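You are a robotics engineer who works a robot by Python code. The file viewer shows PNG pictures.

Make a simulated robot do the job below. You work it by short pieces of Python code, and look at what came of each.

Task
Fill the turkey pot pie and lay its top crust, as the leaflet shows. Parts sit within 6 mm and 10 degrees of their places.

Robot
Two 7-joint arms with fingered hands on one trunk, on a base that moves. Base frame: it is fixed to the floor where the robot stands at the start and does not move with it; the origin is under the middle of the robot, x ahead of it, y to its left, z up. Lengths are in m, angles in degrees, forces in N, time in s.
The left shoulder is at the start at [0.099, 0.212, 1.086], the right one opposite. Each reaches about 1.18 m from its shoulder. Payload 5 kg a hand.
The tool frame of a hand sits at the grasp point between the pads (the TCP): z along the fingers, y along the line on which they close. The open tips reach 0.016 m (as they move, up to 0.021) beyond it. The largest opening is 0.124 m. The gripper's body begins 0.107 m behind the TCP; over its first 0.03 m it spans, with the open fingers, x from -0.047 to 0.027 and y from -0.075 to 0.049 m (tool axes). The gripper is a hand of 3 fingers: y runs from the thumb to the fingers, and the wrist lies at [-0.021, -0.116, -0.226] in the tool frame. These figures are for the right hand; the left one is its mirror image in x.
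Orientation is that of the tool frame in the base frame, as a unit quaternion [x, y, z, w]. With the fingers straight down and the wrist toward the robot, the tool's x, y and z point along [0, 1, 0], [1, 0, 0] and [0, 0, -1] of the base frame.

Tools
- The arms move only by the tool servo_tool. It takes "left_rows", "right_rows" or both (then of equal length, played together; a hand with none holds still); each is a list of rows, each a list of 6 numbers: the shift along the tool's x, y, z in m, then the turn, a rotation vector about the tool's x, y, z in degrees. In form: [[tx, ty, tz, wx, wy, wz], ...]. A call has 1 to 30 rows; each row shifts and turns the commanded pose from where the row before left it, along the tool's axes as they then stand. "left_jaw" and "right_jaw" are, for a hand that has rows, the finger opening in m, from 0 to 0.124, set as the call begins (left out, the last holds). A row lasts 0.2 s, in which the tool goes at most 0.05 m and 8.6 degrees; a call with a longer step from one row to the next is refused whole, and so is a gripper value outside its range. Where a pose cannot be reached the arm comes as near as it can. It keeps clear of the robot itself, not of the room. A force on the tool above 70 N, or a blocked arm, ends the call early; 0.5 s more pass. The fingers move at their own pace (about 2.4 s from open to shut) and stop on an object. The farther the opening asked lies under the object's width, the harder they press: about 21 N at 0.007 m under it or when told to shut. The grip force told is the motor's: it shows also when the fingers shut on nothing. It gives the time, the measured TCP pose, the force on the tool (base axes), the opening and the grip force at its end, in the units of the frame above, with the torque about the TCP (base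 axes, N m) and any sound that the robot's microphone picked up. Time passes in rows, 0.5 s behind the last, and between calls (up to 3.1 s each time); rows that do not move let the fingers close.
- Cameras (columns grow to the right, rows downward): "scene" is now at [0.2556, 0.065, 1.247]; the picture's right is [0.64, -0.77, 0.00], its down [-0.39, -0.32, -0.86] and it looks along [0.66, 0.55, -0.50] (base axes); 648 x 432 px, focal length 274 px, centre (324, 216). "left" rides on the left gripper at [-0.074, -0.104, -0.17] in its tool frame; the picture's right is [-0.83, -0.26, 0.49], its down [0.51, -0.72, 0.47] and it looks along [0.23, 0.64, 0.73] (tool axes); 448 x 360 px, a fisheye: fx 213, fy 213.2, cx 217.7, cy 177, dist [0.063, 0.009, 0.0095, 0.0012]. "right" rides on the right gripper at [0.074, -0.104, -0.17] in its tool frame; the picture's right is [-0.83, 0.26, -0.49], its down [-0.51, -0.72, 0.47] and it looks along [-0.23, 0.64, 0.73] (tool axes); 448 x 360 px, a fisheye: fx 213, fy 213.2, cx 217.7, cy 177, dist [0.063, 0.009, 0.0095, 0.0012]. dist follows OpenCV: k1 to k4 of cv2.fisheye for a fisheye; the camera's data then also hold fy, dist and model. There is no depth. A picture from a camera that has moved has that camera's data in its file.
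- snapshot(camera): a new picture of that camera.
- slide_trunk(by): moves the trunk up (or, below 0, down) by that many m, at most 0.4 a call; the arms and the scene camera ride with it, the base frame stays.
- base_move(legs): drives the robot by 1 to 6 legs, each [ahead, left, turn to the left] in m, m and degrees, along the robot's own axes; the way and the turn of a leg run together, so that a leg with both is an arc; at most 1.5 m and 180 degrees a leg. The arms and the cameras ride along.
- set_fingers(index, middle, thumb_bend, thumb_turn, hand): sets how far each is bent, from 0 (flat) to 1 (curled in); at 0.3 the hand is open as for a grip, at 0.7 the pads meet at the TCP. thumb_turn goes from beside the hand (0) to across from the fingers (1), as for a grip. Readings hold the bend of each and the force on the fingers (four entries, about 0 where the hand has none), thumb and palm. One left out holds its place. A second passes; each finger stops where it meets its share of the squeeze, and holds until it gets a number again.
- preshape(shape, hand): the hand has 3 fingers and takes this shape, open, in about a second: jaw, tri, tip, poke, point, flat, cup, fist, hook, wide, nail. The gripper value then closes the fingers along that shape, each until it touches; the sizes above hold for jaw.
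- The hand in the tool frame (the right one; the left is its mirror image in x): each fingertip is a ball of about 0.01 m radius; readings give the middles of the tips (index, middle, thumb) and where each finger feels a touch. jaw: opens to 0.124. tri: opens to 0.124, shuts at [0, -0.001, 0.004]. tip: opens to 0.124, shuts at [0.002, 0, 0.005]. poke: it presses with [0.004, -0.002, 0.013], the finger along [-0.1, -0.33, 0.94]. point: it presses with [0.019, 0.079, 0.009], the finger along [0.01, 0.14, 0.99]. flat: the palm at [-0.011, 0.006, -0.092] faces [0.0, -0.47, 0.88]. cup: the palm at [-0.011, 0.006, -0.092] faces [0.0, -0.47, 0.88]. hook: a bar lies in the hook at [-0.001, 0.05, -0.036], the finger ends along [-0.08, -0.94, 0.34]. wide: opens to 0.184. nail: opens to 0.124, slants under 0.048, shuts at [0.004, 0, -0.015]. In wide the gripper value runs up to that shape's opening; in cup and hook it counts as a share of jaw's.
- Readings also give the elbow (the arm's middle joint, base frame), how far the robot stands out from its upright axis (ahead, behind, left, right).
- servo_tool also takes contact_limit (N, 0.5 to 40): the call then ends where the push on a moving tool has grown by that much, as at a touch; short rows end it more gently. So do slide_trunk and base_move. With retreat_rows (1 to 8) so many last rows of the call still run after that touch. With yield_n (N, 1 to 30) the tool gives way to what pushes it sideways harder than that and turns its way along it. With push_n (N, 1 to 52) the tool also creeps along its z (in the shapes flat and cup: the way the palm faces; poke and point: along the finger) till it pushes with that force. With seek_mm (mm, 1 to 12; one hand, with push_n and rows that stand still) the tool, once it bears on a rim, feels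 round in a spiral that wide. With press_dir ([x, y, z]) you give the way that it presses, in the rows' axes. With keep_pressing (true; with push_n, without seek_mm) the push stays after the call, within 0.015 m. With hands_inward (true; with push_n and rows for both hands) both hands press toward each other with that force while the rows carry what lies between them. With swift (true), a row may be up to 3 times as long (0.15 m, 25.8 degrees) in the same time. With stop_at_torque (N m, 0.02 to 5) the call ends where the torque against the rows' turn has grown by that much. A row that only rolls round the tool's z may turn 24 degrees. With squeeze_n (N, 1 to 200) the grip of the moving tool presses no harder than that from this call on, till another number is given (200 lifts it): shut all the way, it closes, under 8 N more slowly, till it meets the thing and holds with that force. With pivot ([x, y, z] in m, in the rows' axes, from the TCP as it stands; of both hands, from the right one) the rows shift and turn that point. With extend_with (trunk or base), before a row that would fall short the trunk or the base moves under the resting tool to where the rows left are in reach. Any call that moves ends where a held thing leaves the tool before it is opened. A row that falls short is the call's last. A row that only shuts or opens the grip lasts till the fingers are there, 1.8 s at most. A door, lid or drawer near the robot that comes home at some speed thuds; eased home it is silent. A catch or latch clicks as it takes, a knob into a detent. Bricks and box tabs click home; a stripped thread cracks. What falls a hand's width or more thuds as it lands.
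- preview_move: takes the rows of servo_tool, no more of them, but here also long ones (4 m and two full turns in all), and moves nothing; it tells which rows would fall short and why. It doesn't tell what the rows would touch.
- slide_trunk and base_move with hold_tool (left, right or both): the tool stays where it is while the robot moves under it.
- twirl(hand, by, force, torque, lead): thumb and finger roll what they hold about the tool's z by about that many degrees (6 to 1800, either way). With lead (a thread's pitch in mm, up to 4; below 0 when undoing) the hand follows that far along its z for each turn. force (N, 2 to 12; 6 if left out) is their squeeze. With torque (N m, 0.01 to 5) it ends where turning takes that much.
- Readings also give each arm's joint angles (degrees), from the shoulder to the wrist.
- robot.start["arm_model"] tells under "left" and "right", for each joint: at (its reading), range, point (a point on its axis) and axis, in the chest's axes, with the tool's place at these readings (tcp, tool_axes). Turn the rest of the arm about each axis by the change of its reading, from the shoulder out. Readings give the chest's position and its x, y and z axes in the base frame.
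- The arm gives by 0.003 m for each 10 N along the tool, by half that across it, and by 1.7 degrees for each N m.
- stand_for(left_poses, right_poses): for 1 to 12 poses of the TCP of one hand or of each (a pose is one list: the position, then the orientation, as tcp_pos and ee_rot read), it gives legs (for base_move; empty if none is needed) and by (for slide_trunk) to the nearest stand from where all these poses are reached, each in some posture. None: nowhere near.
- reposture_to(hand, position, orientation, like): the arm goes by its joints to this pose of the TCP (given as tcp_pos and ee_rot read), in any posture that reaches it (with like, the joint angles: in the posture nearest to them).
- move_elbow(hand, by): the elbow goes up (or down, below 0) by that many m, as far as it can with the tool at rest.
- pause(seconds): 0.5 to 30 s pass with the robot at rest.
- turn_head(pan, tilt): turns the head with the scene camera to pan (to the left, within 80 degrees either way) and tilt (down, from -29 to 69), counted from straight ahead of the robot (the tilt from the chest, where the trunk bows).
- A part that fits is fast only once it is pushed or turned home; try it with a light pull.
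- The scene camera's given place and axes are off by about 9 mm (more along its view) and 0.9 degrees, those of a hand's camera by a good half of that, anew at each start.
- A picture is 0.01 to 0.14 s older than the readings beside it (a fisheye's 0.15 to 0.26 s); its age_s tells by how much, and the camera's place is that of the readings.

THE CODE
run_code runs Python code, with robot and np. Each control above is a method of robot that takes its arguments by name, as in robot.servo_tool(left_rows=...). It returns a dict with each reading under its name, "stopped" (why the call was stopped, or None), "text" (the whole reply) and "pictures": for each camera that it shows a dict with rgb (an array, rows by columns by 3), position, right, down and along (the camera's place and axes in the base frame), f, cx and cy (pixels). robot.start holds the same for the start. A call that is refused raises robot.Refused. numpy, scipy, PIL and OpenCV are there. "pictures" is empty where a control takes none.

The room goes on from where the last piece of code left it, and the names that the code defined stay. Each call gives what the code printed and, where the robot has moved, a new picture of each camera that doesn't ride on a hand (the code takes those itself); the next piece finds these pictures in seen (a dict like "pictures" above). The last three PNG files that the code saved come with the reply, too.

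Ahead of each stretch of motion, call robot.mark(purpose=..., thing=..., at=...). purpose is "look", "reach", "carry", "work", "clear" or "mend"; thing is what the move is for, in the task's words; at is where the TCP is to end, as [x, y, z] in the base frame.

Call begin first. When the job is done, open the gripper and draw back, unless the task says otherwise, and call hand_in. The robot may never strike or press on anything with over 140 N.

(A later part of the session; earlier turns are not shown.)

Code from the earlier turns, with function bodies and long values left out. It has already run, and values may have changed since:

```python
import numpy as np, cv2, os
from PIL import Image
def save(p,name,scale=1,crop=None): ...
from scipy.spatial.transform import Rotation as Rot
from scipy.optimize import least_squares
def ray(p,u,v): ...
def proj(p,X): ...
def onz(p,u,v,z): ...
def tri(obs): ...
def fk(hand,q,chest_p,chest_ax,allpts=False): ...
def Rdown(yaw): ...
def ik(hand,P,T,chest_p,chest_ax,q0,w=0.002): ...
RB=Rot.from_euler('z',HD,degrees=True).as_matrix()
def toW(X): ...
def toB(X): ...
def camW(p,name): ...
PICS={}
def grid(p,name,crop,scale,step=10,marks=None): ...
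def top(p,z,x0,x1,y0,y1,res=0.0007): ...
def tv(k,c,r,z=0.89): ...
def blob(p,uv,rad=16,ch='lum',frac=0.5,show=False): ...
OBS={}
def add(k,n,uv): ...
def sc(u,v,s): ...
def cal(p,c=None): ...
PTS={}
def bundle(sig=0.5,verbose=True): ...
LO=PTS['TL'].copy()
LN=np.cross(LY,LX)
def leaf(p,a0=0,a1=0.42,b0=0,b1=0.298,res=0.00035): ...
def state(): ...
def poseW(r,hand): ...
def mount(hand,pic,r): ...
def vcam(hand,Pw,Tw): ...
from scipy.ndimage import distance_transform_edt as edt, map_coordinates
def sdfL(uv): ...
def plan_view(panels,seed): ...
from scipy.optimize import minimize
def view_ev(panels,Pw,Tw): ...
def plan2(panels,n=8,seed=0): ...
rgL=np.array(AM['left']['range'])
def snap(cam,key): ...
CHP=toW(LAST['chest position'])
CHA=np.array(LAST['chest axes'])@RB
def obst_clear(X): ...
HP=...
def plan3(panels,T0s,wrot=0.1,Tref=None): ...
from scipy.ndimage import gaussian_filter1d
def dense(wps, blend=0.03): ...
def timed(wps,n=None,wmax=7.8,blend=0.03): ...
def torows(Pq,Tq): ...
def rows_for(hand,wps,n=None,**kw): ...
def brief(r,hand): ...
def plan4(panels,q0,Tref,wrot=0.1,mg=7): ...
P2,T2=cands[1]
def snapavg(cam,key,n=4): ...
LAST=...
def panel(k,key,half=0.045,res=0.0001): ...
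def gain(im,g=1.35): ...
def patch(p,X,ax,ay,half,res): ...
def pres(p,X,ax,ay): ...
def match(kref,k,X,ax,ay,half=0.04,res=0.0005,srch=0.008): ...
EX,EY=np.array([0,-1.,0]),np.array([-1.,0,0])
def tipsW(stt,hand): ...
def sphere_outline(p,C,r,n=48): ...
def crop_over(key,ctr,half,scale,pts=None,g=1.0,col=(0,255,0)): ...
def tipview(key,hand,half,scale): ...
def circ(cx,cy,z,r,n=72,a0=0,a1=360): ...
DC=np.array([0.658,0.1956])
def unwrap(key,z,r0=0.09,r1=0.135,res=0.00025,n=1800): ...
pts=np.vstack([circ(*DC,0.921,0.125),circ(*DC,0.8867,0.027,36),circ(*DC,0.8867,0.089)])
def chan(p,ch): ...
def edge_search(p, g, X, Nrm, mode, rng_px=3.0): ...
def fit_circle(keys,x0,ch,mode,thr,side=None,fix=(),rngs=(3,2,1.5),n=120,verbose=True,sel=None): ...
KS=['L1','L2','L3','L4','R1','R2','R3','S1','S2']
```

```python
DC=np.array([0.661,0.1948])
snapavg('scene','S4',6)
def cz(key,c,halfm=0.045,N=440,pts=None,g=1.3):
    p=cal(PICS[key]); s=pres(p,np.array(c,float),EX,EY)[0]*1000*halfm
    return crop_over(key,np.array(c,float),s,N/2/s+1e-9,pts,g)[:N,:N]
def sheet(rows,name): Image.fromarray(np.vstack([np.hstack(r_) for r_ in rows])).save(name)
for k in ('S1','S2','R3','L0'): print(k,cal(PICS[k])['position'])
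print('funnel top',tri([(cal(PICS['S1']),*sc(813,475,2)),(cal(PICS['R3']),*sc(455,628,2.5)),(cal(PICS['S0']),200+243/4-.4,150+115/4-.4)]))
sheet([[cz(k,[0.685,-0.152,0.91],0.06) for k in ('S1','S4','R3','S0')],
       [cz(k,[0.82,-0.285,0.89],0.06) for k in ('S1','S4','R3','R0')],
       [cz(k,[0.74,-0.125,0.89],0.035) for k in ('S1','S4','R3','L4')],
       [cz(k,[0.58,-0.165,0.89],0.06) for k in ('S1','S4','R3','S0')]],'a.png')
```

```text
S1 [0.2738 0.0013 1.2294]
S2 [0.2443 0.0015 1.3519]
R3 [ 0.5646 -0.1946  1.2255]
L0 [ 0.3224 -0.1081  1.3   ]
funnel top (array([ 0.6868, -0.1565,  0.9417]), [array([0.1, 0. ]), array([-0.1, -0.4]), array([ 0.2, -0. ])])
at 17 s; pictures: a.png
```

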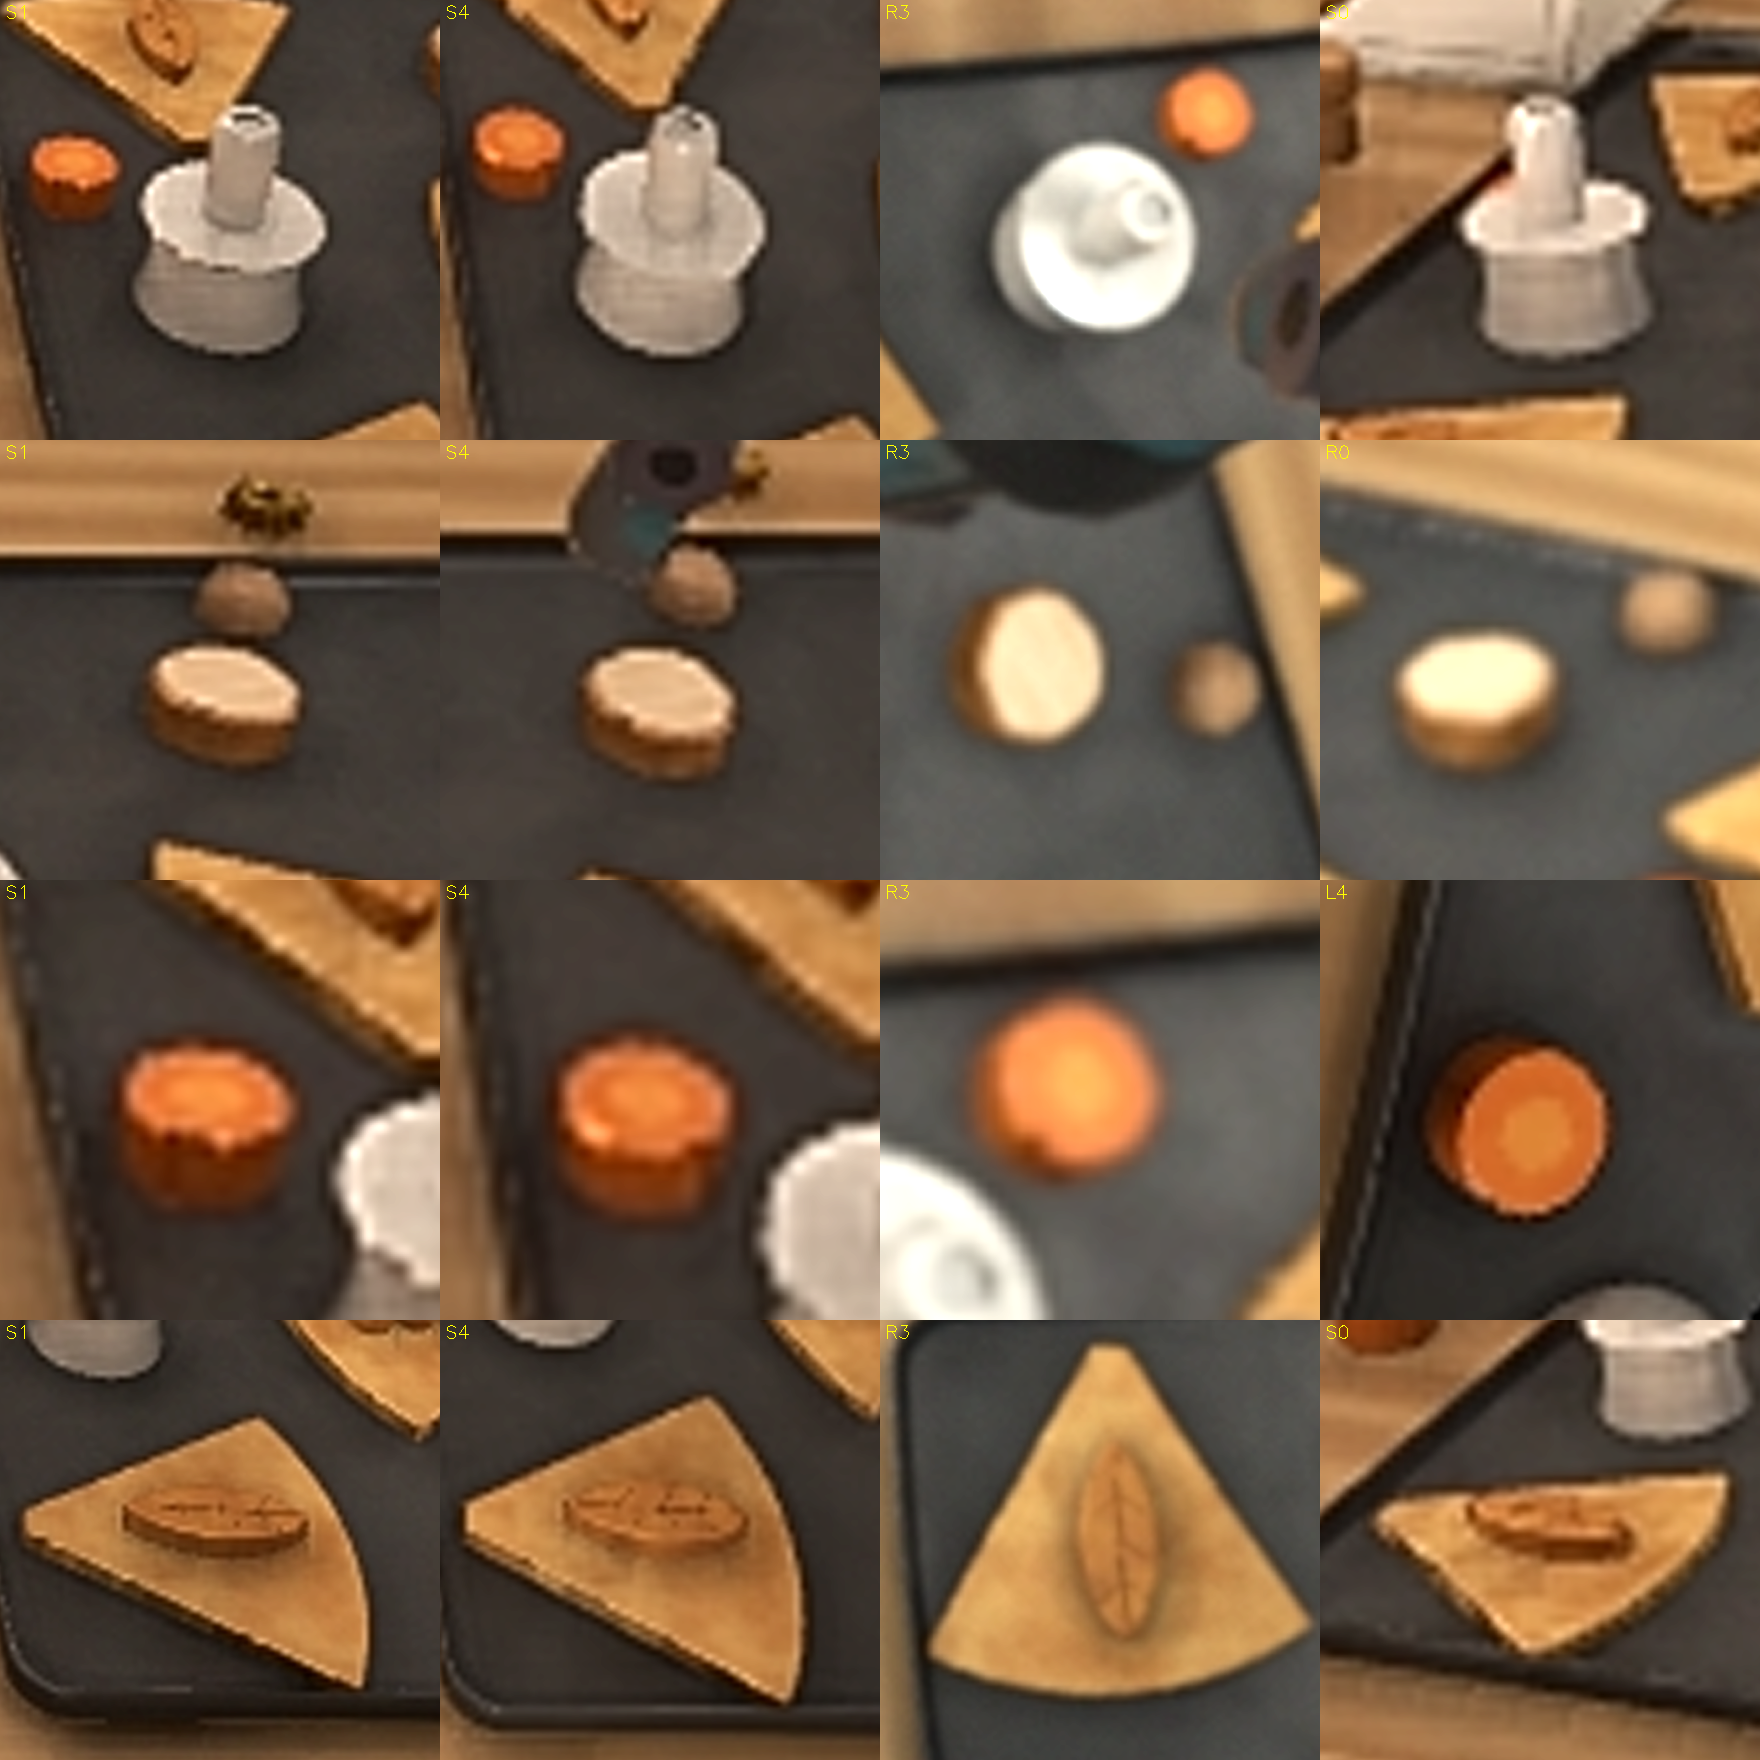

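```python
KT=['S0','S1','S2','L0','R0','R1','R3']
print('funnel flange');FF=fit_circle(['S0','S1','S4','R3','L1','L2'],[0.686,-0.156,0.912,0.024],'b',-1,0.03,'far')
print('funnel foot');FB=fit_circle(['S0','S1','S4','L0'],[FF[0],FF[1],0.880,0.024],'b',-1,0.02,'near',fix=(0,1))
print('stem top');FS=fit_circle(['S0','S1','S4'],[FF[0],FF[1],0.941,0.008],'b',-1,0.03,'far',fix=(0,1),n=36)
PART={}
for n in ('T1','T2','T3','T4','T5','T6'):
    ks=[k for k in KT if (k,n) in OBS]
    print(n); t_=fit_circle(ks,[*PTS[n],0.019],'b',-1,0.03,n=48); PART[n]=t_
    b_=fit_circle(ks,[t_[0],t_[1],0.880,0.020],'r',-1,0.01,'near',fix=(0,1,3),n=48)
for n,(c,r_) in dict(C1=(527,172),C2=(781,186),C3=(709,331)).items():
    uv=tv('S1',c,r_); X=onz(cal(PICS['S1']),*uv,0.894); ks={'C1':['S1','S2','R3','L4','L1'],'C2':['S0','S1','S2','R0','R1','L0'],'C3':['S0','S1','S2','R1','L0']}[n]
    print(n,X); t_=fit_circle(ks,[*X,0.012],'r',-1,0.03,'far',n=36); PART[n]=t_
    b_=fit_circle(ks,[t_[0],t_[1],0.880,t_[3]],'r',-1,0.01,'near',fix=(0,1,3),n=36)
```

```text
funnel flange
[ 0.6863 -0.156   0.912   0.0248] {'S0': (47, 0.08, 0.28), 'S1': (47, 0.05, 0.12), 'S4': (49, -0.11, 0.11), 'R3': (63, 0.11, 0.12), 'L2': (50, -0.14, 0.14)}
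funnel foot
[ 0.6863 -0.156   0.8799  0.0235] {'S0': (59, 0.1, 0.1), 'S1': (58, 0.1, 0.1), 'S4': (58, -0.1, 0.1), 'L0': (58, -0.1, 0.1)}
stem top
[ 0.6863 -0.156   0.9439  0.0073] {'S0': (17, 0.11, 0.12), 'S1': (17, 0.11, 0.12), 'S4': (17, -0.09, 0.1)}
T1
[ 0.7973 -0.277   0.8967  0.019 ] {'S0': (48, -0.1, 0.11), 'S1': (48, 0.11, 0.13), 'S2': (48, -0.09, 0.3), 'L0': (48, 0.1, 0.29), 'R0': (48, -0.11, 0.13), 'R3': (48, 0.11, 0.31)}
[ 0.7973 -0.277   0.8829  0.02  ] {'S0': (23, -0.11, 0.14), 'S1': (24, -0.14, 0.14), 'S2': (23, 0.07, 0.07), 'L0': (14, -0.13, 0.13), 'R0': (24, 0.07, 0.07), 'R3': (15, 0.07, 0.27)}
T2
[ 0.6675 -0.3715  0.8971  0.0188] {'S0': (48, 0.08, 0.29), 'S1': (48, 0.08, 0.26), 'S2': (48, -0.01, 0.2), 'L0': (48, 0.1, 0.12), 'R0': (48, -0.11, 0.27), 'R1': (48, -0.1, 0.1)}
[ 0.6675 -0.3715  0.8826  0.02  ] {'S0': (21, -0.1, 0.29), 'S1': (21, -0.27, 0.31), 'S2': (24, -0.08, 0.11), 'L0': (17, 0.11, 0.11), 'R0': (19, 0.12, 0.12), 'R1': (16, 0.12, 0.12)}
T3
[ 0.6042 -0.3678  0.8973  0.0186] {'S0': (48, 0.06, 0.1), 'S1': (48, 0.24, 0.26), 'S2': (47, 0.07, 0.27), 'L0': (48, 0.07, 0.13), 'R0': (48, -0.15, 0.24), 'R1': (48, -0.12, 0.27)}
[ 0.6042 -0.3678  0.8827  0.02  ] {'S0': (24, -0.1, 0.1), 'S1': (24, 0.2, 0.3), 'S2': (23, 0.1, 0.3), 'L0': (19, -0.1, 0.1), 'R0': (18, 0.2, 0.2), 'R1': (12, 0.4, 0.5)}
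T4
[ 0.7845 -0.5734  0.8965  0.0192] {'S0': (48, -0.09, 0.1), 'S1': (45, -0.13, 0.31), 'S2': (48, -0.05, 0.28), 'L0': (48, 0.13, 0.29), 'R0': (48, -0.08, 0.2)}
[ 0.7845 -0.5734  0.8822  0.02  ] {'S0': (23, 0.09, 0.29), 'S1': (24, -0.01, 0.11), 'S2': (24, 0.09, 0.11), 'L0': (23, 0.09, 0.11), 'R0': (23, 0.09, 0.11)}
T5
[ 0.6679 -0.5754  0.8971  0.019 ] {'S0': (48, 0.08, 0.28), 'S1': (48, 0.1, 0.3), 'S2': (48, -0.1, 0.31), 'L0': (48, 0.08, 0.11), 'R0': (48, -0.09, 0.1), 'R1': (48, 0.1, 0.1)}
[ 0.6679 -0.5754  0.8829  0.02  ] {'S0': (23, 0.05, 0.15), 'S1': (24, -0.16, 0.21), 'S2': (23, 0.07, 0.25), 'L0': (23, 0.06, 0.09), 'R0': (11, 0.26, 0.26), 'R1': (24, 0.18, 0.3)}
T6
[ 0.6015 -0.5803  0.897   0.019 ] {'S0': (48, 0.06, 0.31), 'S2': (48, 0.1, 0.33), 'L0': (48, 0.11, 0.12), 'R0': (48, -0.12, 0.21)}
[ 0.6015 -0.5803  0.8827  0.02  ] {'S0': (24, -0.12, 0.29), 'S2': (23, -0.12, 0.31), 'L0': (20, 0.09, 0.12), 'R0': (17, 0.28, 0.28)}
C1 [ 0.7368 -0.1228  0.894 ]
[ 0.7352 -0.1223  0.8941  0.0129] {'S1': (18, -0.02, 0.12), 'S2': (18, -0.11, 0.11), 'R3': (18, 0.1, 0.1), 'L4': (17, -0.14, 0.14), 'L1': (17, 0.28, 0.28)}
[ 0.7352 -0.1223  0.8821  0.0129] {'S1': (18, -0.09, 0.2), 'S2': (18, 0.1, 0.11), 'R3': (3, 0.3, 0.3), 'L4': (15, 0.11, 0.11), 'L1': (17, -0.09, 0.29)}
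C2 [ 0.7224 -0.3607  0.894 ]
[ 0.7208 -0.3612  0.8941  0.0128] {'S0': (17, 0.29, 0.29), 'S1': (17, 0.05, 0.1), 'S2': (18, -0.09, 0.09), 'R0': (17, -0.13, 0.13), 'R1': (18, -0.08, 0.09), 'L0': (18, 0.08, 0.09)}
[ 0.7208 -0.3612  0.8816  0.0128] {'S0': (8, -0.52, 0.52), 'S1': (17, -0.12, 0.12), 'S2': (18, -0.1, 0.11), 'R0': (13, 0.28, 0.28), 'R1': (9, 0.28, 0.28), 'L0': (15, 0.08, 0.11)}
C3 [ 0.5877 -0.2922  0.894 ]
[ 0.5889 -0.2942  0.8943  0.0127] {'S0': (17, 0.08, 0.11), 'S1': (18, 0.13, 0.28), 'S2': (17, -0.08, 0.1), 'R1': (17, -0.12, 0.12), 'L0': (18, -0.08, 0.28)}
[ 0.5889 -0.2942  0.8814  0.0127] {'S0': (15, -0.09, 0.1), 'S1': (18, -0.09, 0.29), 'S2': (17, -0.09, 0.1), 'R1': (13, 0.3, 0.3), 'L0': (14, 0.0, 0.2)}
at 17 s; pictures: none, as the robot has not moved
```

```python
dpts=circ(*DC,0.92,0.12,12); c0=np.r_[DC,0.89]
def obs_ev(q):
    Pw,Tw,J=fk('left',q,CHP,CHA,True); c=vcam('left',Pw,Tw); H=HP@Tw.T+Pw
    return Pw,Tw,c,H,J
def con(x):
    Pw,Tw,c,H,J=obs_ev(x*60)
    return np.r_[(sdfL(proj(c,dpts))-8)/200,(H[:,1]-0.45)*5,(H[:,2]-1.02)*5,((H-LO)@LN-0.08)*5,(J[3:,1]-0.50)*5]
def ob(x):
    Pw,Tw,c,H,J=obs_ev(x*60); s=pres(c,c0,EX,EY)
    return 1/s[0]+1/s[1]+0.15*Rot.from_matrix(Tw@T2.T).magnitude()**2+0.02*np.sum((x-qn/60)**2)
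qn=np.array(LAST['left_joint angles'],float)
for q0 in (qn,np.array([0,110,60,110,80,-80,40.])):
    rr=minimize(ob,q0/60,bounds=[((a+10)/60,(b-10)/60) for a,b in rgL],constraints={'type':'ineq','fun':con},method='SLSQP',options=dict(maxiter=150,eps=1e-4))
    P3,T3,c,H,J=obs_ev(rr.x*60); print(rr.fun,con(rr.x).min(),(rr.x*60).round(),P3,T3.T.round(2).tolist(),c['position'],pres(c,c0,EX,EY),proj(c,c0))
lr,Pq,Tq=rows_for('left',[(np.array([0.775,0.17,1.06]),T2,0.04,0.06),(P3,T3,0.046)])
print(len(lr),min(obst_clear(HP@T.T+p).min() for p,T in zip(Pq,Tq)),min(((HP@T.T+p-LO)@LN).min() for p,T in zip(Pq,Tq)))
print(robot.preview_move(left_rows=lr)['text'])
```

```text
4.236192408657755 -2.3879634380996606e-09 [ -18.  104.   48.   96.  116. -105.   47.] [0.5212 0.4974 1.0538] [[-0.49, 0.87, 0.01], [0.41, 0.24, -0.88], [-0.77, -0.43, -0.48]] [0.649  0.4829 1.2303] [0.5672 0.4312] [[381.3249  82.51  ]]
4.257658231241346 -7.60726862392147e-08 [-31.  98.  68. 101.  92. -68.  57.] [0.6992 0.5087 1.0551] [[-0.52, 0.77, -0.35], [0.85, 0.44, -0.29], [-0.07, -0.45, -0.89]] [0.6599 0.4839 1.2685] [0.5357 0.4242] [[381.5495 279.1825]]
12 0.03548187115002846 0.029167934164351917
every row is in reach
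left fingertips at the last pose, as now bent (base frame): [[0.414, 1.236, 1.05], [0.394, 1.249, 1.041], [0.393, 1.223, 1.054]]
at 17 s; pictures: scene
```

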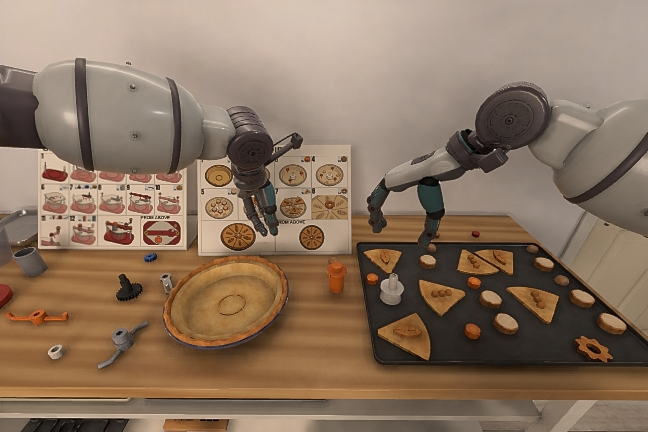

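```python
Tf=Rdown(55); Pf=np.array([0.6863,-0.156,0.936])+Tf[:,0]*0.003
lr,Pq,Tq=rows_for('left',[(np.array([0.77,0.17,1.06]),T2,0.04,0.06),(P3,T3,0.046)])
rr_,_,_=rows_for('right',[(Pf+[0,0,0.04],Tf,0.03),(Pf,Tf,0.012)],n=len(lr))
if len(rr_)>len(lr): lr,Pq,Tq=rows_for('left',[(np.array([0.77,0.17,1.06]),T2,0.04,0.06),(P3,T3,0.046)],n=len(rr_))
robot.mark(purpose='reach',thing='the pie funnel',at=toB(Pf).tolist())
LAST=robot.servo_tool(left_rows=lr,right_rows=rr_,right_jaw=0.04)
brief(LAST,'left');brief(LAST,'right'); print(Pf,LAST['right_fingertips'])
snap('left','L5');snap('right','R5');snap('scene','S5')
def over(key,c,halfm,pts=None,N=580,g=1.25,tips=True):
    p=cal(PICS[key]); a=[] if pts is None else [pts]
    if tips: a+=[sphere_outline(p,t,0.01,24) for t in tipsW(PICS[key]['state'],'right')]
    return cz(key,c,halfm,N,np.vstack(a) if a else None,g)
fp=np.vstack([circ(0.6863,-0.156,0.912,0.025,36),circ(0.6863,-0.156,0.944,0.007,12)])
sheet([[over(k,[0.6863,-0.156,0.93],0.07,fp) for k in ('R5','S5','L5')]],'a.png'); save(PICS['L5'],'b.png',2)
```

```text
left t 20.0 stop None P [0.6944 0.5092 1.0566] yaw 27.7 z [-0.065 -0.452 -0.89 ] F [ 0.9 -0.5  0. ] w 0.0036 gf 0.1 q [-24.9, 98.2, 60.8, 101.0, 92.4, -66.8, 56.5]
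["left joints allow a turn about the tool's z of: [160.0, -150.0]", "right joints allow a turn about the tool's z of: [160.0, -180.0]"]
right t 20.0 stop None P [ 0.6836 -0.1549  0.9338] yaw 55.2 z [-0.006 -0.003 -1.   ] F [ 0.2 -0.3  0.5] w 0.039 gf 0.1 q [99.2, 57.3, -69.2, 114.1, 81.9, -60.5, -1.1]
["left joints allow a turn about the tool's z of: [160.0, -150.0]", "right joints allow a turn about the tool's z of: [160.0, -180.0]"]
[ 0.6838 -0.1543  0.936 ] [[0.0082, 0.0288, 0.0053], [-0.0143, 0.0292, 0.0058], [0.0002, -0.0305, 0.0039]]
at 20 s; pictures: scene, a.png, b.png
```

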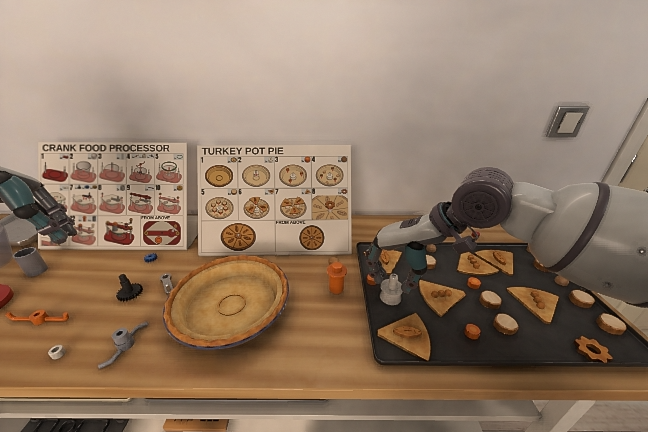

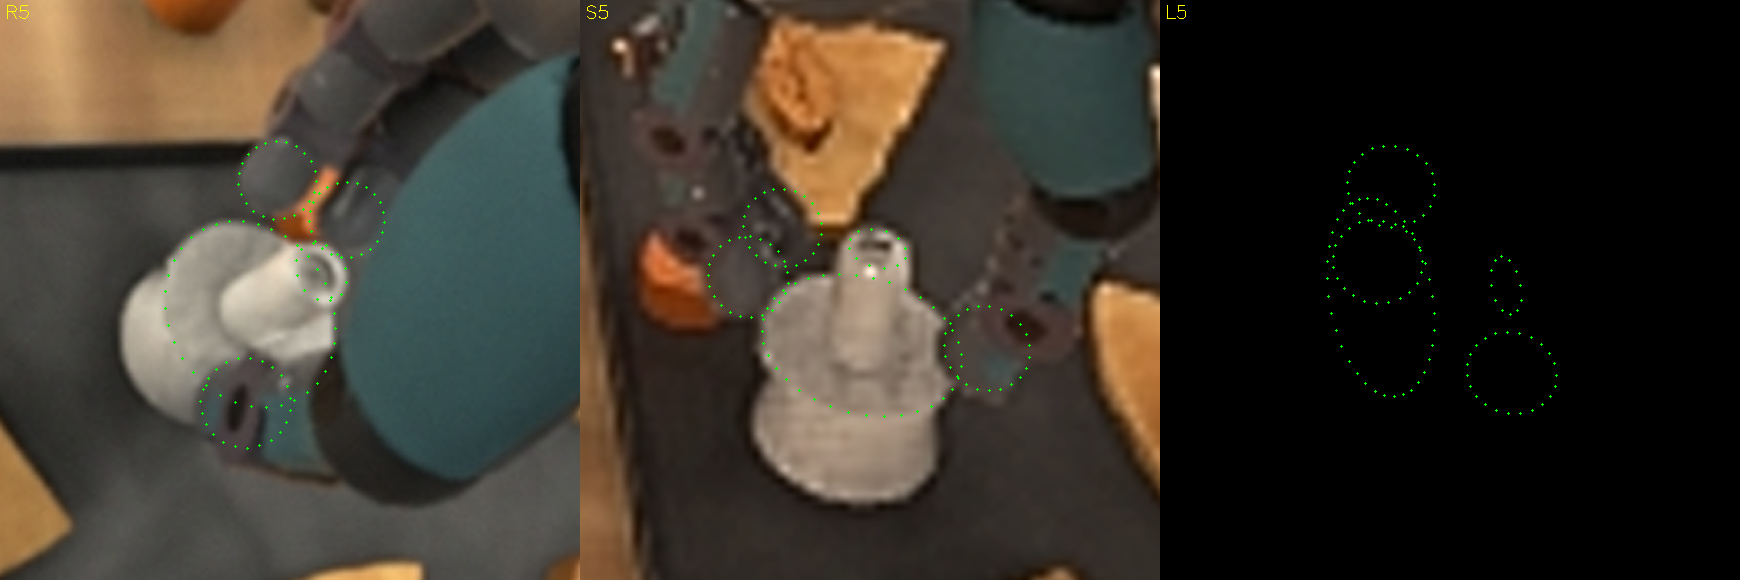

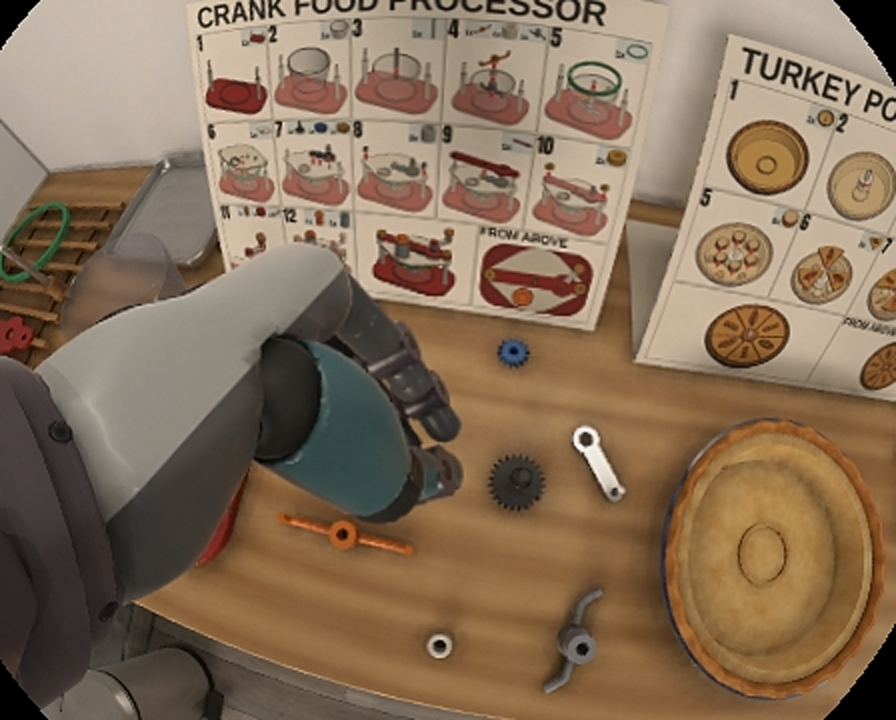

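```python
def orth(M):
    u_,_,vt=np.linalg.svd(M); return u_@vt
def rawmount(key,hand):
    p=PICS[key]; Pw,Tw=poseW(p['state'],hand); M=orth(np.stack([p['right'],p['down'],p['along']],1))
    return Tw.T@(p['position']-Pw),Tw.T@M
for k in ('R2','R3','R4','R5'): m=rawmount(k,'right'); print(k,m[0],m[1].T.round(4).tolist())
for k in ('L2','L3','L4','L5'): m=rawmount(k,'left'); print(k,m[0],m[1].T.round(4).tolist())
for k in ('R3','R4'): print(PICS[k]['position'],poseW(PICS[k]['state'],'right')[0])
print(PICS['S2']['position'],PICS['S3']['position'],PICS['S4']['position'],PICS['S5']['position'])
```

```text
R2 [ 0.0751 -0.1044 -0.171 ] [[-0.8314, 0.2615, -0.4904], [-0.5058, -0.7216, 0.4728], [-0.2302, 0.6411, 0.7321]]
R3 [ 0.0744 -0.1031 -0.1694] [[-0.8307, 0.2598, -0.4925], [-0.5055, -0.7226, 0.4714], [-0.2334, 0.6406, 0.7316]]
R4 [ 0.0742 -0.103  -0.1693] [[-0.8289, 0.2659, -0.4922], [-0.51, -0.7205, 0.4698], [-0.2298, 0.6404, 0.7328]]
R5 [ 0.0746 -0.1027 -0.1716] [[-0.8296, 0.2616, -0.4933], [-0.5077, -0.7209, 0.4717], [-0.2323, 0.6417, 0.7309]]
L2 [-0.0744 -0.105  -0.1711] [[-0.8314, -0.259, 0.4915], [0.5044, -0.7229, 0.4722], [0.233, 0.6405, 0.7317]]
L3 [-0.0723 -0.1026 -0.1694] [[-0.8312, -0.2625, 0.4901], [0.5065, -0.7212, 0.4726], [0.2294, 0.6411, 0.7324]]
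L4 [-0.0723 -0.1039 -0.1709] [[-0.8295, -0.2634, 0.4925], [0.5088, -0.7202, 0.4717], [0.2304, 0.6418, 0.7314]]
L5 [-0.072  -0.1041 -0.1706] [[-0.8314, -0.262, 0.49], [0.5057, -0.7221, 0.472], [0.2301, 0.6403, 0.7329]]
[ 0.5634 -0.1971  1.2309] [ 0.6841 -0.154   1.0622]
[ 0.5635 -0.1966  1.2311] [ 0.6844 -0.1539  1.0627]
[ 0.2496 -0.0003  1.3699] [ 0.2491 -0.0007  1.3706] [ 0.2492 -0.0005  1.3691] [ 0.2492 -0.0005  1.3698]
at 20 s; pictures: none, as the robot has not moved
```

```python
def Mof(p): return orth(np.stack([p['right'],p['down'],p['along']],1))
print(np.degrees(Rot.from_matrix(Mof(PICS['R3']).T@Mof(PICS['R4'])).as_rotvec()))
for k in('R3','R4'): print(PICS[k]['state']['right_ee_rot'],PICS[k]['state']['right_joint angles'],PICS[k]['state']['right_tcp_pos'],PICS[k]['state']['chest position'])
for X in ([0.58,-0.165,0.885],[0.80,-0.28,0.89],[0.70,-0.27,0.885]):
    uv,c=match('R3','R4',np.array(X),EX,EY,0.04); print(uv-proj(cal(PICS['R4']),X)[0],uv-proj(cal(PICS['R3']),X)[0],c)
for i in range(3):
    p=robot.snapshot(camera='right'); q=p['pictures']['right']; print(q['position'],q['along'],q['right'],p['text'],p['taken'])
print(toB(PICS['R5']['position']))
for k in ('R2','R3','R4','R5'):
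    s_=PICS[k]['state']; Pk,Tk=fk('right',s_['right_joint angles'],toW(s_['chest position']),np.array(s_['chest axes'])@RB); print(k,(Pk-poseW(s_,'right')[0]).round(4))
```

```text
[-0.0103  0.0077 -0.005 ]
[0.083, 0.997, 0.003, 0.001] [108.9, 56.4, -65.4, 113.6, 90.0, -69.1, 0.7] [0.669, 0.6282, 1.0622] [0.0411, 0.5019, 1.2111]
[0.086, 0.996, 0.004, 0.001] [109.1, 56.4, -65.3, 113.6, 90.0, -69.3, 0.8] [0.6692, 0.6284, 1.0627] [0.0402, 0.5024, 1.2093]
[-0.199  -0.6037] [-0.2699 -0.2857] 0.9061641
[-0.1281 -0.537 ] [-0.2066 -0.2967] 0.98204726
[-0.1965 -0.8278] [-0.2701 -0.5633] 0.9241664
[0.5789 0.5394 1.1063] [ 0.3332  0.5896 -0.7358] [0.8639 0.1217 0.4887] taken 
[0.5789 0.5394 1.1063] [ 0.3332  0.5896 -0.7358] [0.8639 0.1217 0.4887] taken 
[0.5789 0.5394 1.1063] [ 0.3332  0.5896 -0.7358] [0.8639 0.1217 0.4887] taken 
[0.5789 0.5394 1.1063]
R2 [0.0002 0.001  0.001 ]
R3 [ 0.0009 -0.0003 -0.0012]
R4 [-0.     -0.0001 -0.0019]
R5 [0.0016 0.0002 0.0012]
at 20 s; pictures: none, as the robot has not moved
```

```python
ms=[rawmount(k,'right') for k in ('R2','R3','R4','R5')]; Fx=np.diag([-1.,1,1])
ms+=[(Fx@m[0],Fx@m[1]@Fx) for m in [rawmount(k,'left') for k in ('L2','L3','L4','L5')]]
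M0=Rdown(0).T@(RB@Mof(PICS['R0']))
print(M0.T.round(4),orth(sum(m[1] for m in ms)).T.round(4),np.mean([m[0] for m in ms],0))
NM={'right':(np.array([0.074,-0.1038,-0.1703]),orth(sum(m[1] for m in ms)+4*M0))}
NM['left']=(Fx@NM['right'][0],Fx@NM['right'][1]@Fx)
def pose_from(p,hand='right'):
    T_=Mof(p)@NM[hand][1].T; return p['position']-T_@NM[hand][0],T_
def cur(hand='right'):
    return pose_from(camW(robot.snapshot(camera=hand)['pictures'][hand],hand),hand)
def rows_for(hand,wps,n=None,start=None,**kw):
    P0,T0=cur(hand) if start is None else start
    Pq,Tq=timed([(P0,T0,0.046)]+list(wps),n,**kw)
    return torows(Pq,Tq),Pq,Tq
def yawof(T_): return np.degrees(np.arctan2(T_[1,1],T_[0,1]))
def snap(cam,key):
    p=robot.snapshot(camera=cam)['pictures'][cam]; PICS[key]=camW(p,cam); PICS[key]['state']={k:v for k,v in LAST.items() if k not in('pictures','text')}
    PICS[key]['pose']=pose_from(PICS[key]) if cam=='right' else cur('right'); return PICS[key]
def tipsP(key):
    Pw,Tw=PICS[key]['pose']; return np.array(PICS[key]['state']['right_fingertips'])@Tw.T+Pw
def over(key,c,halfm,pts=None,N=580,g=1.25,tips=True):
    p=cal(PICS[key]); a=[] if pts is None else [pts]
    if tips: a+=[sphere_outline(p,t,0.01,24) for t in tipsP(key)]
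    return cz(key,c,halfm,N,np.vstack(a) if a else None,g)
def brief(r,hand='right'):
    Pw,Tw=cur(hand)
    print('t',r['time'],'stop',r['stopped'],'P',Pw.round(4),'yaw %.1f'%yawof(Tw),'z',Tw[:,2].round(3),'F',(np.array(r[hand+'_wrist_force'])@RB).round(1),'w',r[hand+'_grip_width'],'gf',r[hand+'_gripper_force'],'ff',r[hand+'_finger forces'],'q',np.round(r[hand+'_joint angles']).astype(int).tolist())
    std=('time','left_','right_tcp','right_ee','right_wrist_force','right_ft_t','right_grip','right_shape','right_bend','right_finger f','right_joint','right_elbow','trunk','robot x','stands','chest','head','right joints allow','left joints allow')
    extra=[l for l in r['text'].split('\n') if not l.startswith(std)]
    if extra: print('   ',extra)
Z6=[0.]*6
print(cur())
robot.mark(purpose='reach',thing='the pie funnel',at=toB(cur()[0]).tolist())
LAST=robot.servo_tool(right_rows=[Z6],right_jaw=0.0,squeeze_n=10); brief(LAST)
snap('right','R6');snap('scene','S6')
sheet([[over(k,[0.6863,-0.156,0.93],0.05,fp) for k in ('R6','S6')]],'a.png')
```

```text
[[-0.8305  0.2615 -0.4918]
 [-0.5064 -0.7221  0.4712]
 [-0.2319  0.6404  0.7322]] [[-0.8305  0.262  -0.4915]
 [-0.5068 -0.7215  0.4718]
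 [-0.2311  0.6409  0.732 ]] [ 0.0737 -0.1036 -0.1704]
(array([ 0.684 , -0.1536,  0.9353]), array([[-0.821 ,  0.571 , -0.0045],
       [ 0.571 ,  0.821 , -0.0031],
       [ 0.0019, -0.0051, -1.    ]]))
t 21.8 stop None P [ 0.684  -0.1538  0.9354] yaw 55.2 z [-0.004 -0.004 -1.   ] F [-0.5 -0.1  0.2] w 0.0074 gf 7.1 ff [4.1, 1.8, 0.0, 0.0, 6.2, 0.0] q [99, 57, -69, 114, 82, -61, -1]
    ['right_mean force: [-0.18, 0.08, 0.23]', 'right_fingertips: [[0.0078, 0.0134, 0.0053], [-0.0151, 0.0125, 0.0056], [0.0001, -0.0157, 0.0036]]', 'right_touch: [[0.0034, 0.0079, 0.0048], [-0.0101, 0.0072, 0.0051], [-0.0004, -0.0076, 0.0039]]']
at 22 s; pictures: scene, a.png
```

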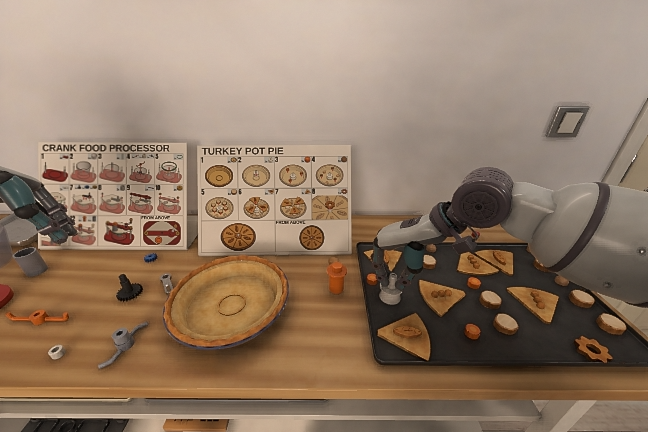

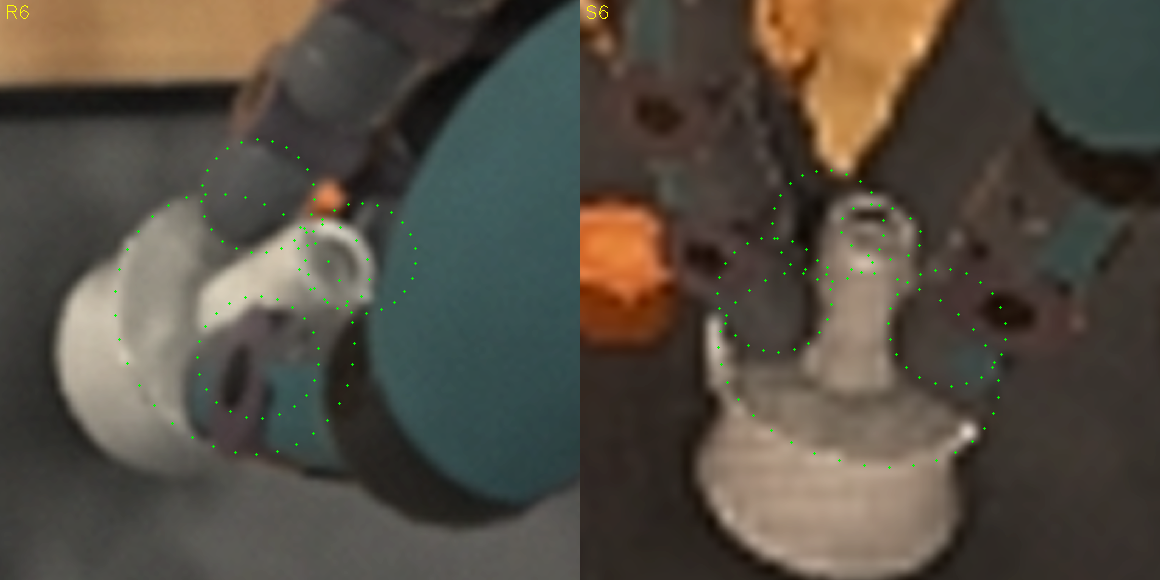

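```python
def move(wps,jaw=None,n=None,**kw):
    global LAST
    rows,Pq,Tq=rows_for('right',wps,n=n)
    assert len(rows)<=30,len(rows)
    pv=robot.preview_move(right_rows=rows)
    if not pv['text'].startswith('every'): print(pv['text']); raise RuntimeError('out of reach')
    if jaw is not None: kw['right_jaw']=float(jaw)
    LAST=robot.servo_tool(right_rows=rows,**kw); print('rows',len(rows),end=' '); brief(LAST)
def arc(P0,T0,P1,T1,zc,v_end=0.014,low=0.025):
    # up, across, down, on one rounded path
    A=np.array([P0[0],P0[1],zc]); B=np.array([P1[0],P1[1],zc]); A0=np.array([P0[0],P0[1],P0[2]+0.012])
    w=[(A0,T0,0.012,0.0001),(A,T0,0.04,min(0.05,max(zc-P0[2]-0.045,0.01))),(B,T1,0.046,min(0.05,max(zc-P1[2]-0.045,0.01)))]
    if zc-P1[2]>low+0.01: w.append((P1+[0,0,low],T1,0.035,0.0001))
    return w+[(P1,T1,v_end)]
P0,T0=cur(); off=np.array([-0.003,0.0005,0]); Tg=Rdown(55)
Pg=np.r_[DC,0.886+0.0554+0.009]-Tg@off
robot.mark(purpose='carry',thing='the pie funnel',at=toB(Pg-[0,0,0.009]).tolist())
move(arc(P0,T0,Pg,Tg,1.03))
snap('right','R7');snap('scene','S7');snap('left','L7')
Pn,Tn=cur(); c=Pn+Tn@off
fp=np.vstack([circ(*c[:2],c[2]-0.0234,0.025,36),circ(*c[:2],c[2]-0.0554,0.0235,36),circ(*DC,0.8865,0.0278,24)])
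sheet([[over(k,np.r_[DC,0.91],0.06,fp,tips=False) for k in ('R7','S7','L7')]],'a.png')
```

```text
rows 15 t 25.3 stop None P [0.6575 0.1984 0.9496] yaw 55.0 z [-0.003  0.001 -1.   ] F [ 0.4 -0.2 -0.6] w 0.0062 gf 9.5 ff [8.0, 3.5, 0.0, 0.1, 9.6, 0.0] q [107, 20, -78, 106, 62, -68, 31]
    ['right_fingertips: [[0.0078, 0.0132, 0.0066], [-0.0157, 0.0123, 0.0049], [-0.0005, -0.0154, 0.0028]]', 'right_touch: [[0.0035, 0.0086, 0.0055], [-0.0099, 0.0067, 0.0054], [-0.0013, -0.0072, 0.004]]']
at 25 s; pictures: scene, a.png
```

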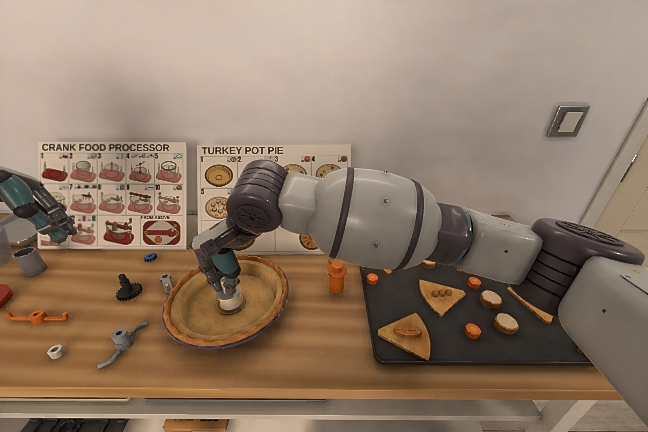

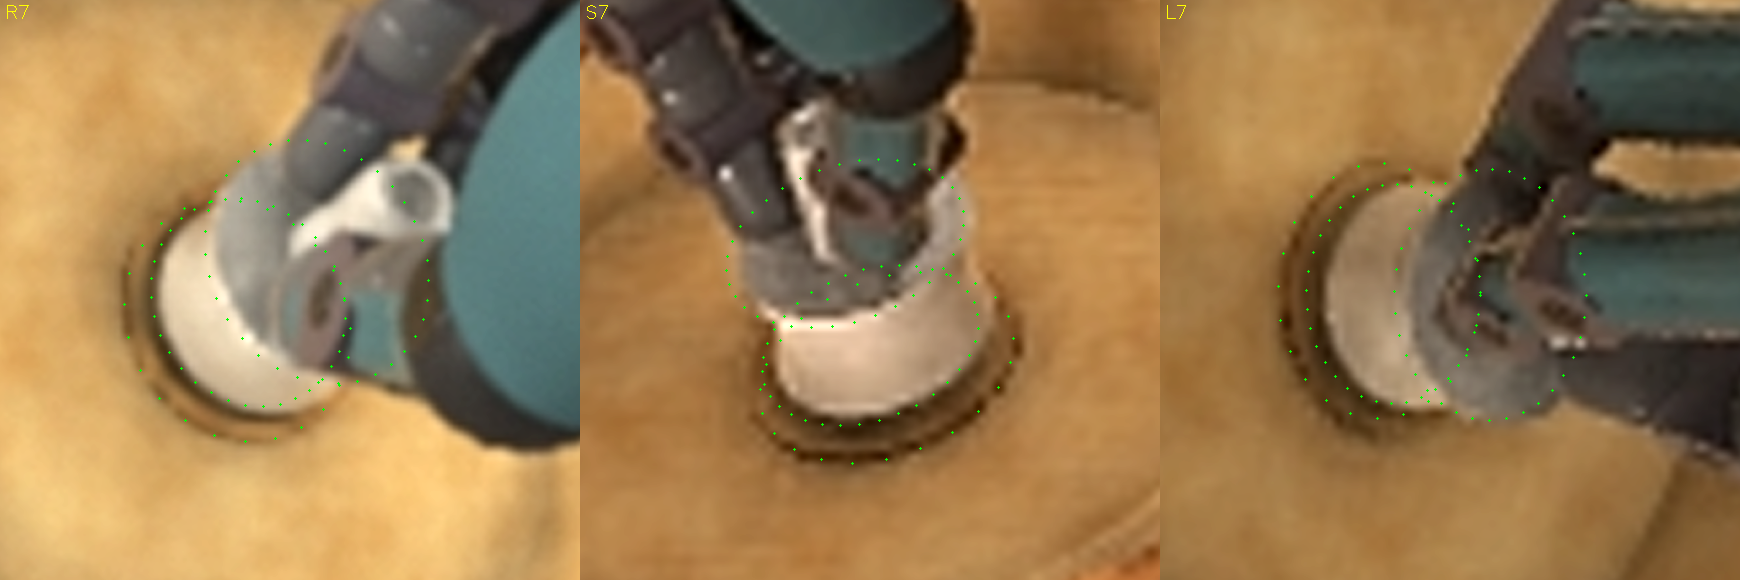

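```python
print(Pg,poseW(LAST,'right')[0],cur()[0],toW(LAST['chest position']),LAST['robot x, y, heading'])
F7=fit_circle(['R7','S7','L7'],[0.661,0.193,0.895,0.0235],'b',-1,0.03,'near',fix=(3,),rngs=(4,2,1.5))
C7=fit_circle(['R7','S7','L7'],[*DC,0.9185,0.111],'gr',-1,0.02,'far',fix=(2,3))
for k in ['R7','S7','L7']: fit_circle([k],[*DC,0.9185,0.111],'gr',-1,0.02,'far',fix=(2,3))
sheet([[over(k,np.r_[DC,0.91],0.06,circ(*F7,36),tips=True) for k in ('R7','S7','L7')]],'a.png')
```

```text
[0.6583 0.1961 0.9504] [0.656  0.196  0.9514] [0.6575 0.1984 0.9496] [0.0615 0.     1.2097] [-0.0156, 0.4763, 25.2]
[0.6601 0.1949 0.898  0.0235] {'R7': (53, 0.1, 0.1), 'S7': (58, -0.29, 0.3), 'L7': (57, -0.08, 0.11)}
[0.662  0.1959 0.9185 0.111 ] {'R7': (71, 0.05, 0.16), 'S7': (54, 0.14, 0.28), 'L7': (35, -0.07, 0.56)}
[0.6622 0.1961 0.9185 0.111 ] {'R7': (71, -0.09, 0.11)}
[0.6613 0.1946 0.9185 0.111 ] {'S7': (56, 0.11, 0.12)}
[0.6595 0.1919 0.9185 0.111 ] {'L7': (60, -0.08, 0.11)}
at 25 s; pictures: a.png
```

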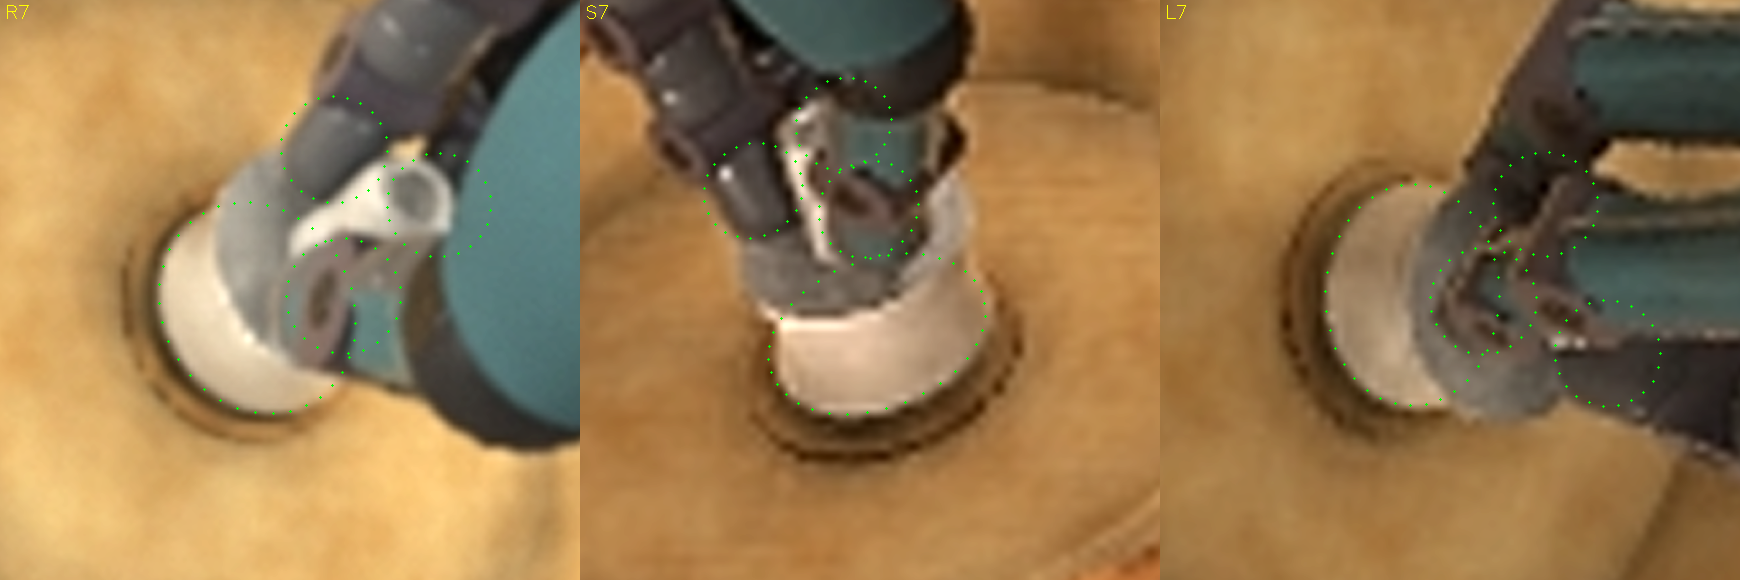

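```python
def anchor(key,z=False,verbose=True):
    p=PICS[key]
    if 'pos0' in p: p['position']=p['pos0'].copy()
    p['pos0']=p['position'].copy()
    x=fit_circle([key],[*DC,0.9185,0.111],'gr',-1,0.02,'far',fix=(3,) if z else (2,3),verbose=False)
    d=np.r_[DC,0.9185]-x[:3]; p['position']=p['position']+d
    if verbose: print(key,'anchor mm',(d*1000).round(1))
    return d
for k in ['R7','S7','L7','L5','R5','R6','S5']: anchor(k,True); anchor(k)
F7=fit_circle(['R7','S7','L7'],[0.661,0.193,0.895,0.0235],'b',-1,0.03,'near',fix=(3,),rngs=(4,2,1.5))
for k in ['R7','S7','L7']: fit_circle([k],[*DC,0.8865,0.0278],'lum',0,0.02,'near',fix=(2,3))
```

```text
R7 anchor mm [-1.2 -1.3 -0. ]
R7 anchor mm [-1.2 -1.3  0. ]
S7 anchor mm [-2.9 -1.2  2.1]
S7 anchor mm [-0.3  0.2  0. ]
L7 anchor mm [ 1.5  1.7 -1. ]
L7 anchor mm [1.5 2.9 0. ]
L5 anchor mm [ 1.1  0.8 -0.8]
L5 anchor mm [1.  1.8 0. ]
R5 anchor mm [-0.2 -1.7  1. ]
R5 anchor mm [0.6 1.4 0. ]
R6 anchor mm [ 0.1 -1.2  0.1]
R6 anchor mm [ 0.2 -0.9  0. ]
S5 anchor mm [-2.5 -0.9  1.8]
S5 anchor mm [-0.3  0.2  0. ]
[0.6611 0.1945 0.8939 0.0235] {'R7': (53, -0.29, 0.29), 'S7': (58, 0.69, 0.69), 'L7': (57, -0.11, 0.11)}
[0.6602 0.194  0.8865 0.0278] {'R7': (48, -0.08, 0.2)}
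[0.6615 0.1953 0.8865 0.0278] {'S7': (58, -0.12, 0.15)}
[0.6611 0.1962 0.8865 0.0278] {'L7': (55, -0.1, 0.13)}
at 25 s; pictures: none, as the robot has not moved
```

```python
def down_touch(dz,lim=2.5,step=0.003,dxy=(0,0),**kw):
    global LAST
    P0,T0=cur(); n=int(np.ceil(dz/step)); rows=[]
    for i in range(n):
        d=np.array([0,0,-dz/n]); 
        if i<2: d[:2]+=np.array(dxy)/min(2,n)
        rows.append([*map(float,T0.T@d),0.,0.,0.])
    LAST=robot.servo_tool(right_rows=rows,contact_limit=lim,**kw); brief(LAST)
down_touch(0.013)
snap('right','R8');snap('scene','S8');snap('left','L8')
for k in ['R8','S8','L8']: anchor(k)
fp=np.vstack([circ(*DC,0.918,0.025,36),circ(*DC,0.886,0.0235,36)])
sheet([[over(k,np.r_[DC,0.91],0.06,fp,tips=False) for k in ('R8','S8','L8')]],'a.png')
```

```text
t 26.9 stop stopped in row 5 (right hand): the force on the tool changed by as much as was asked; the commanded pose now lies on the row's line, as far along as the tool got P [0.6587 0.1961 0.942 ] yaw 55.1 z [-0.002  0.002 -1.   ] F [-0.2 -1.  -1.2] w 0.0056 gf 9.5 ff [7.7, 4.1, 0.0, 0.0, 9.8, 0.0] q [106, 20, -79, 106, 61, -67, 31]
    ['right_fingertips: [[0.0089, 0.0118, 0.0049], [-0.0157, 0.0123, 0.0049], [-0.0001, -0.0164, 0.0034]]', 'right_touch: [[0.0039, 0.0071, 0.0051], [-0.0098, 0.007, 0.0046], [-0.0011, -0.0066, 0.0045]]', "stopped in row 5 (right hand): the force on the tool changed by as much as was asked; the commanded pose now lies on the row's line, as far along as the tool got"]
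R8 anchor mm [-1.1  0.2  0. ]
S8 anchor mm [-0.4  0.1  0. ]
L8 anchor mm [1.5 2.8 0. ]
at 27 s; pictures: scene, a.png
```

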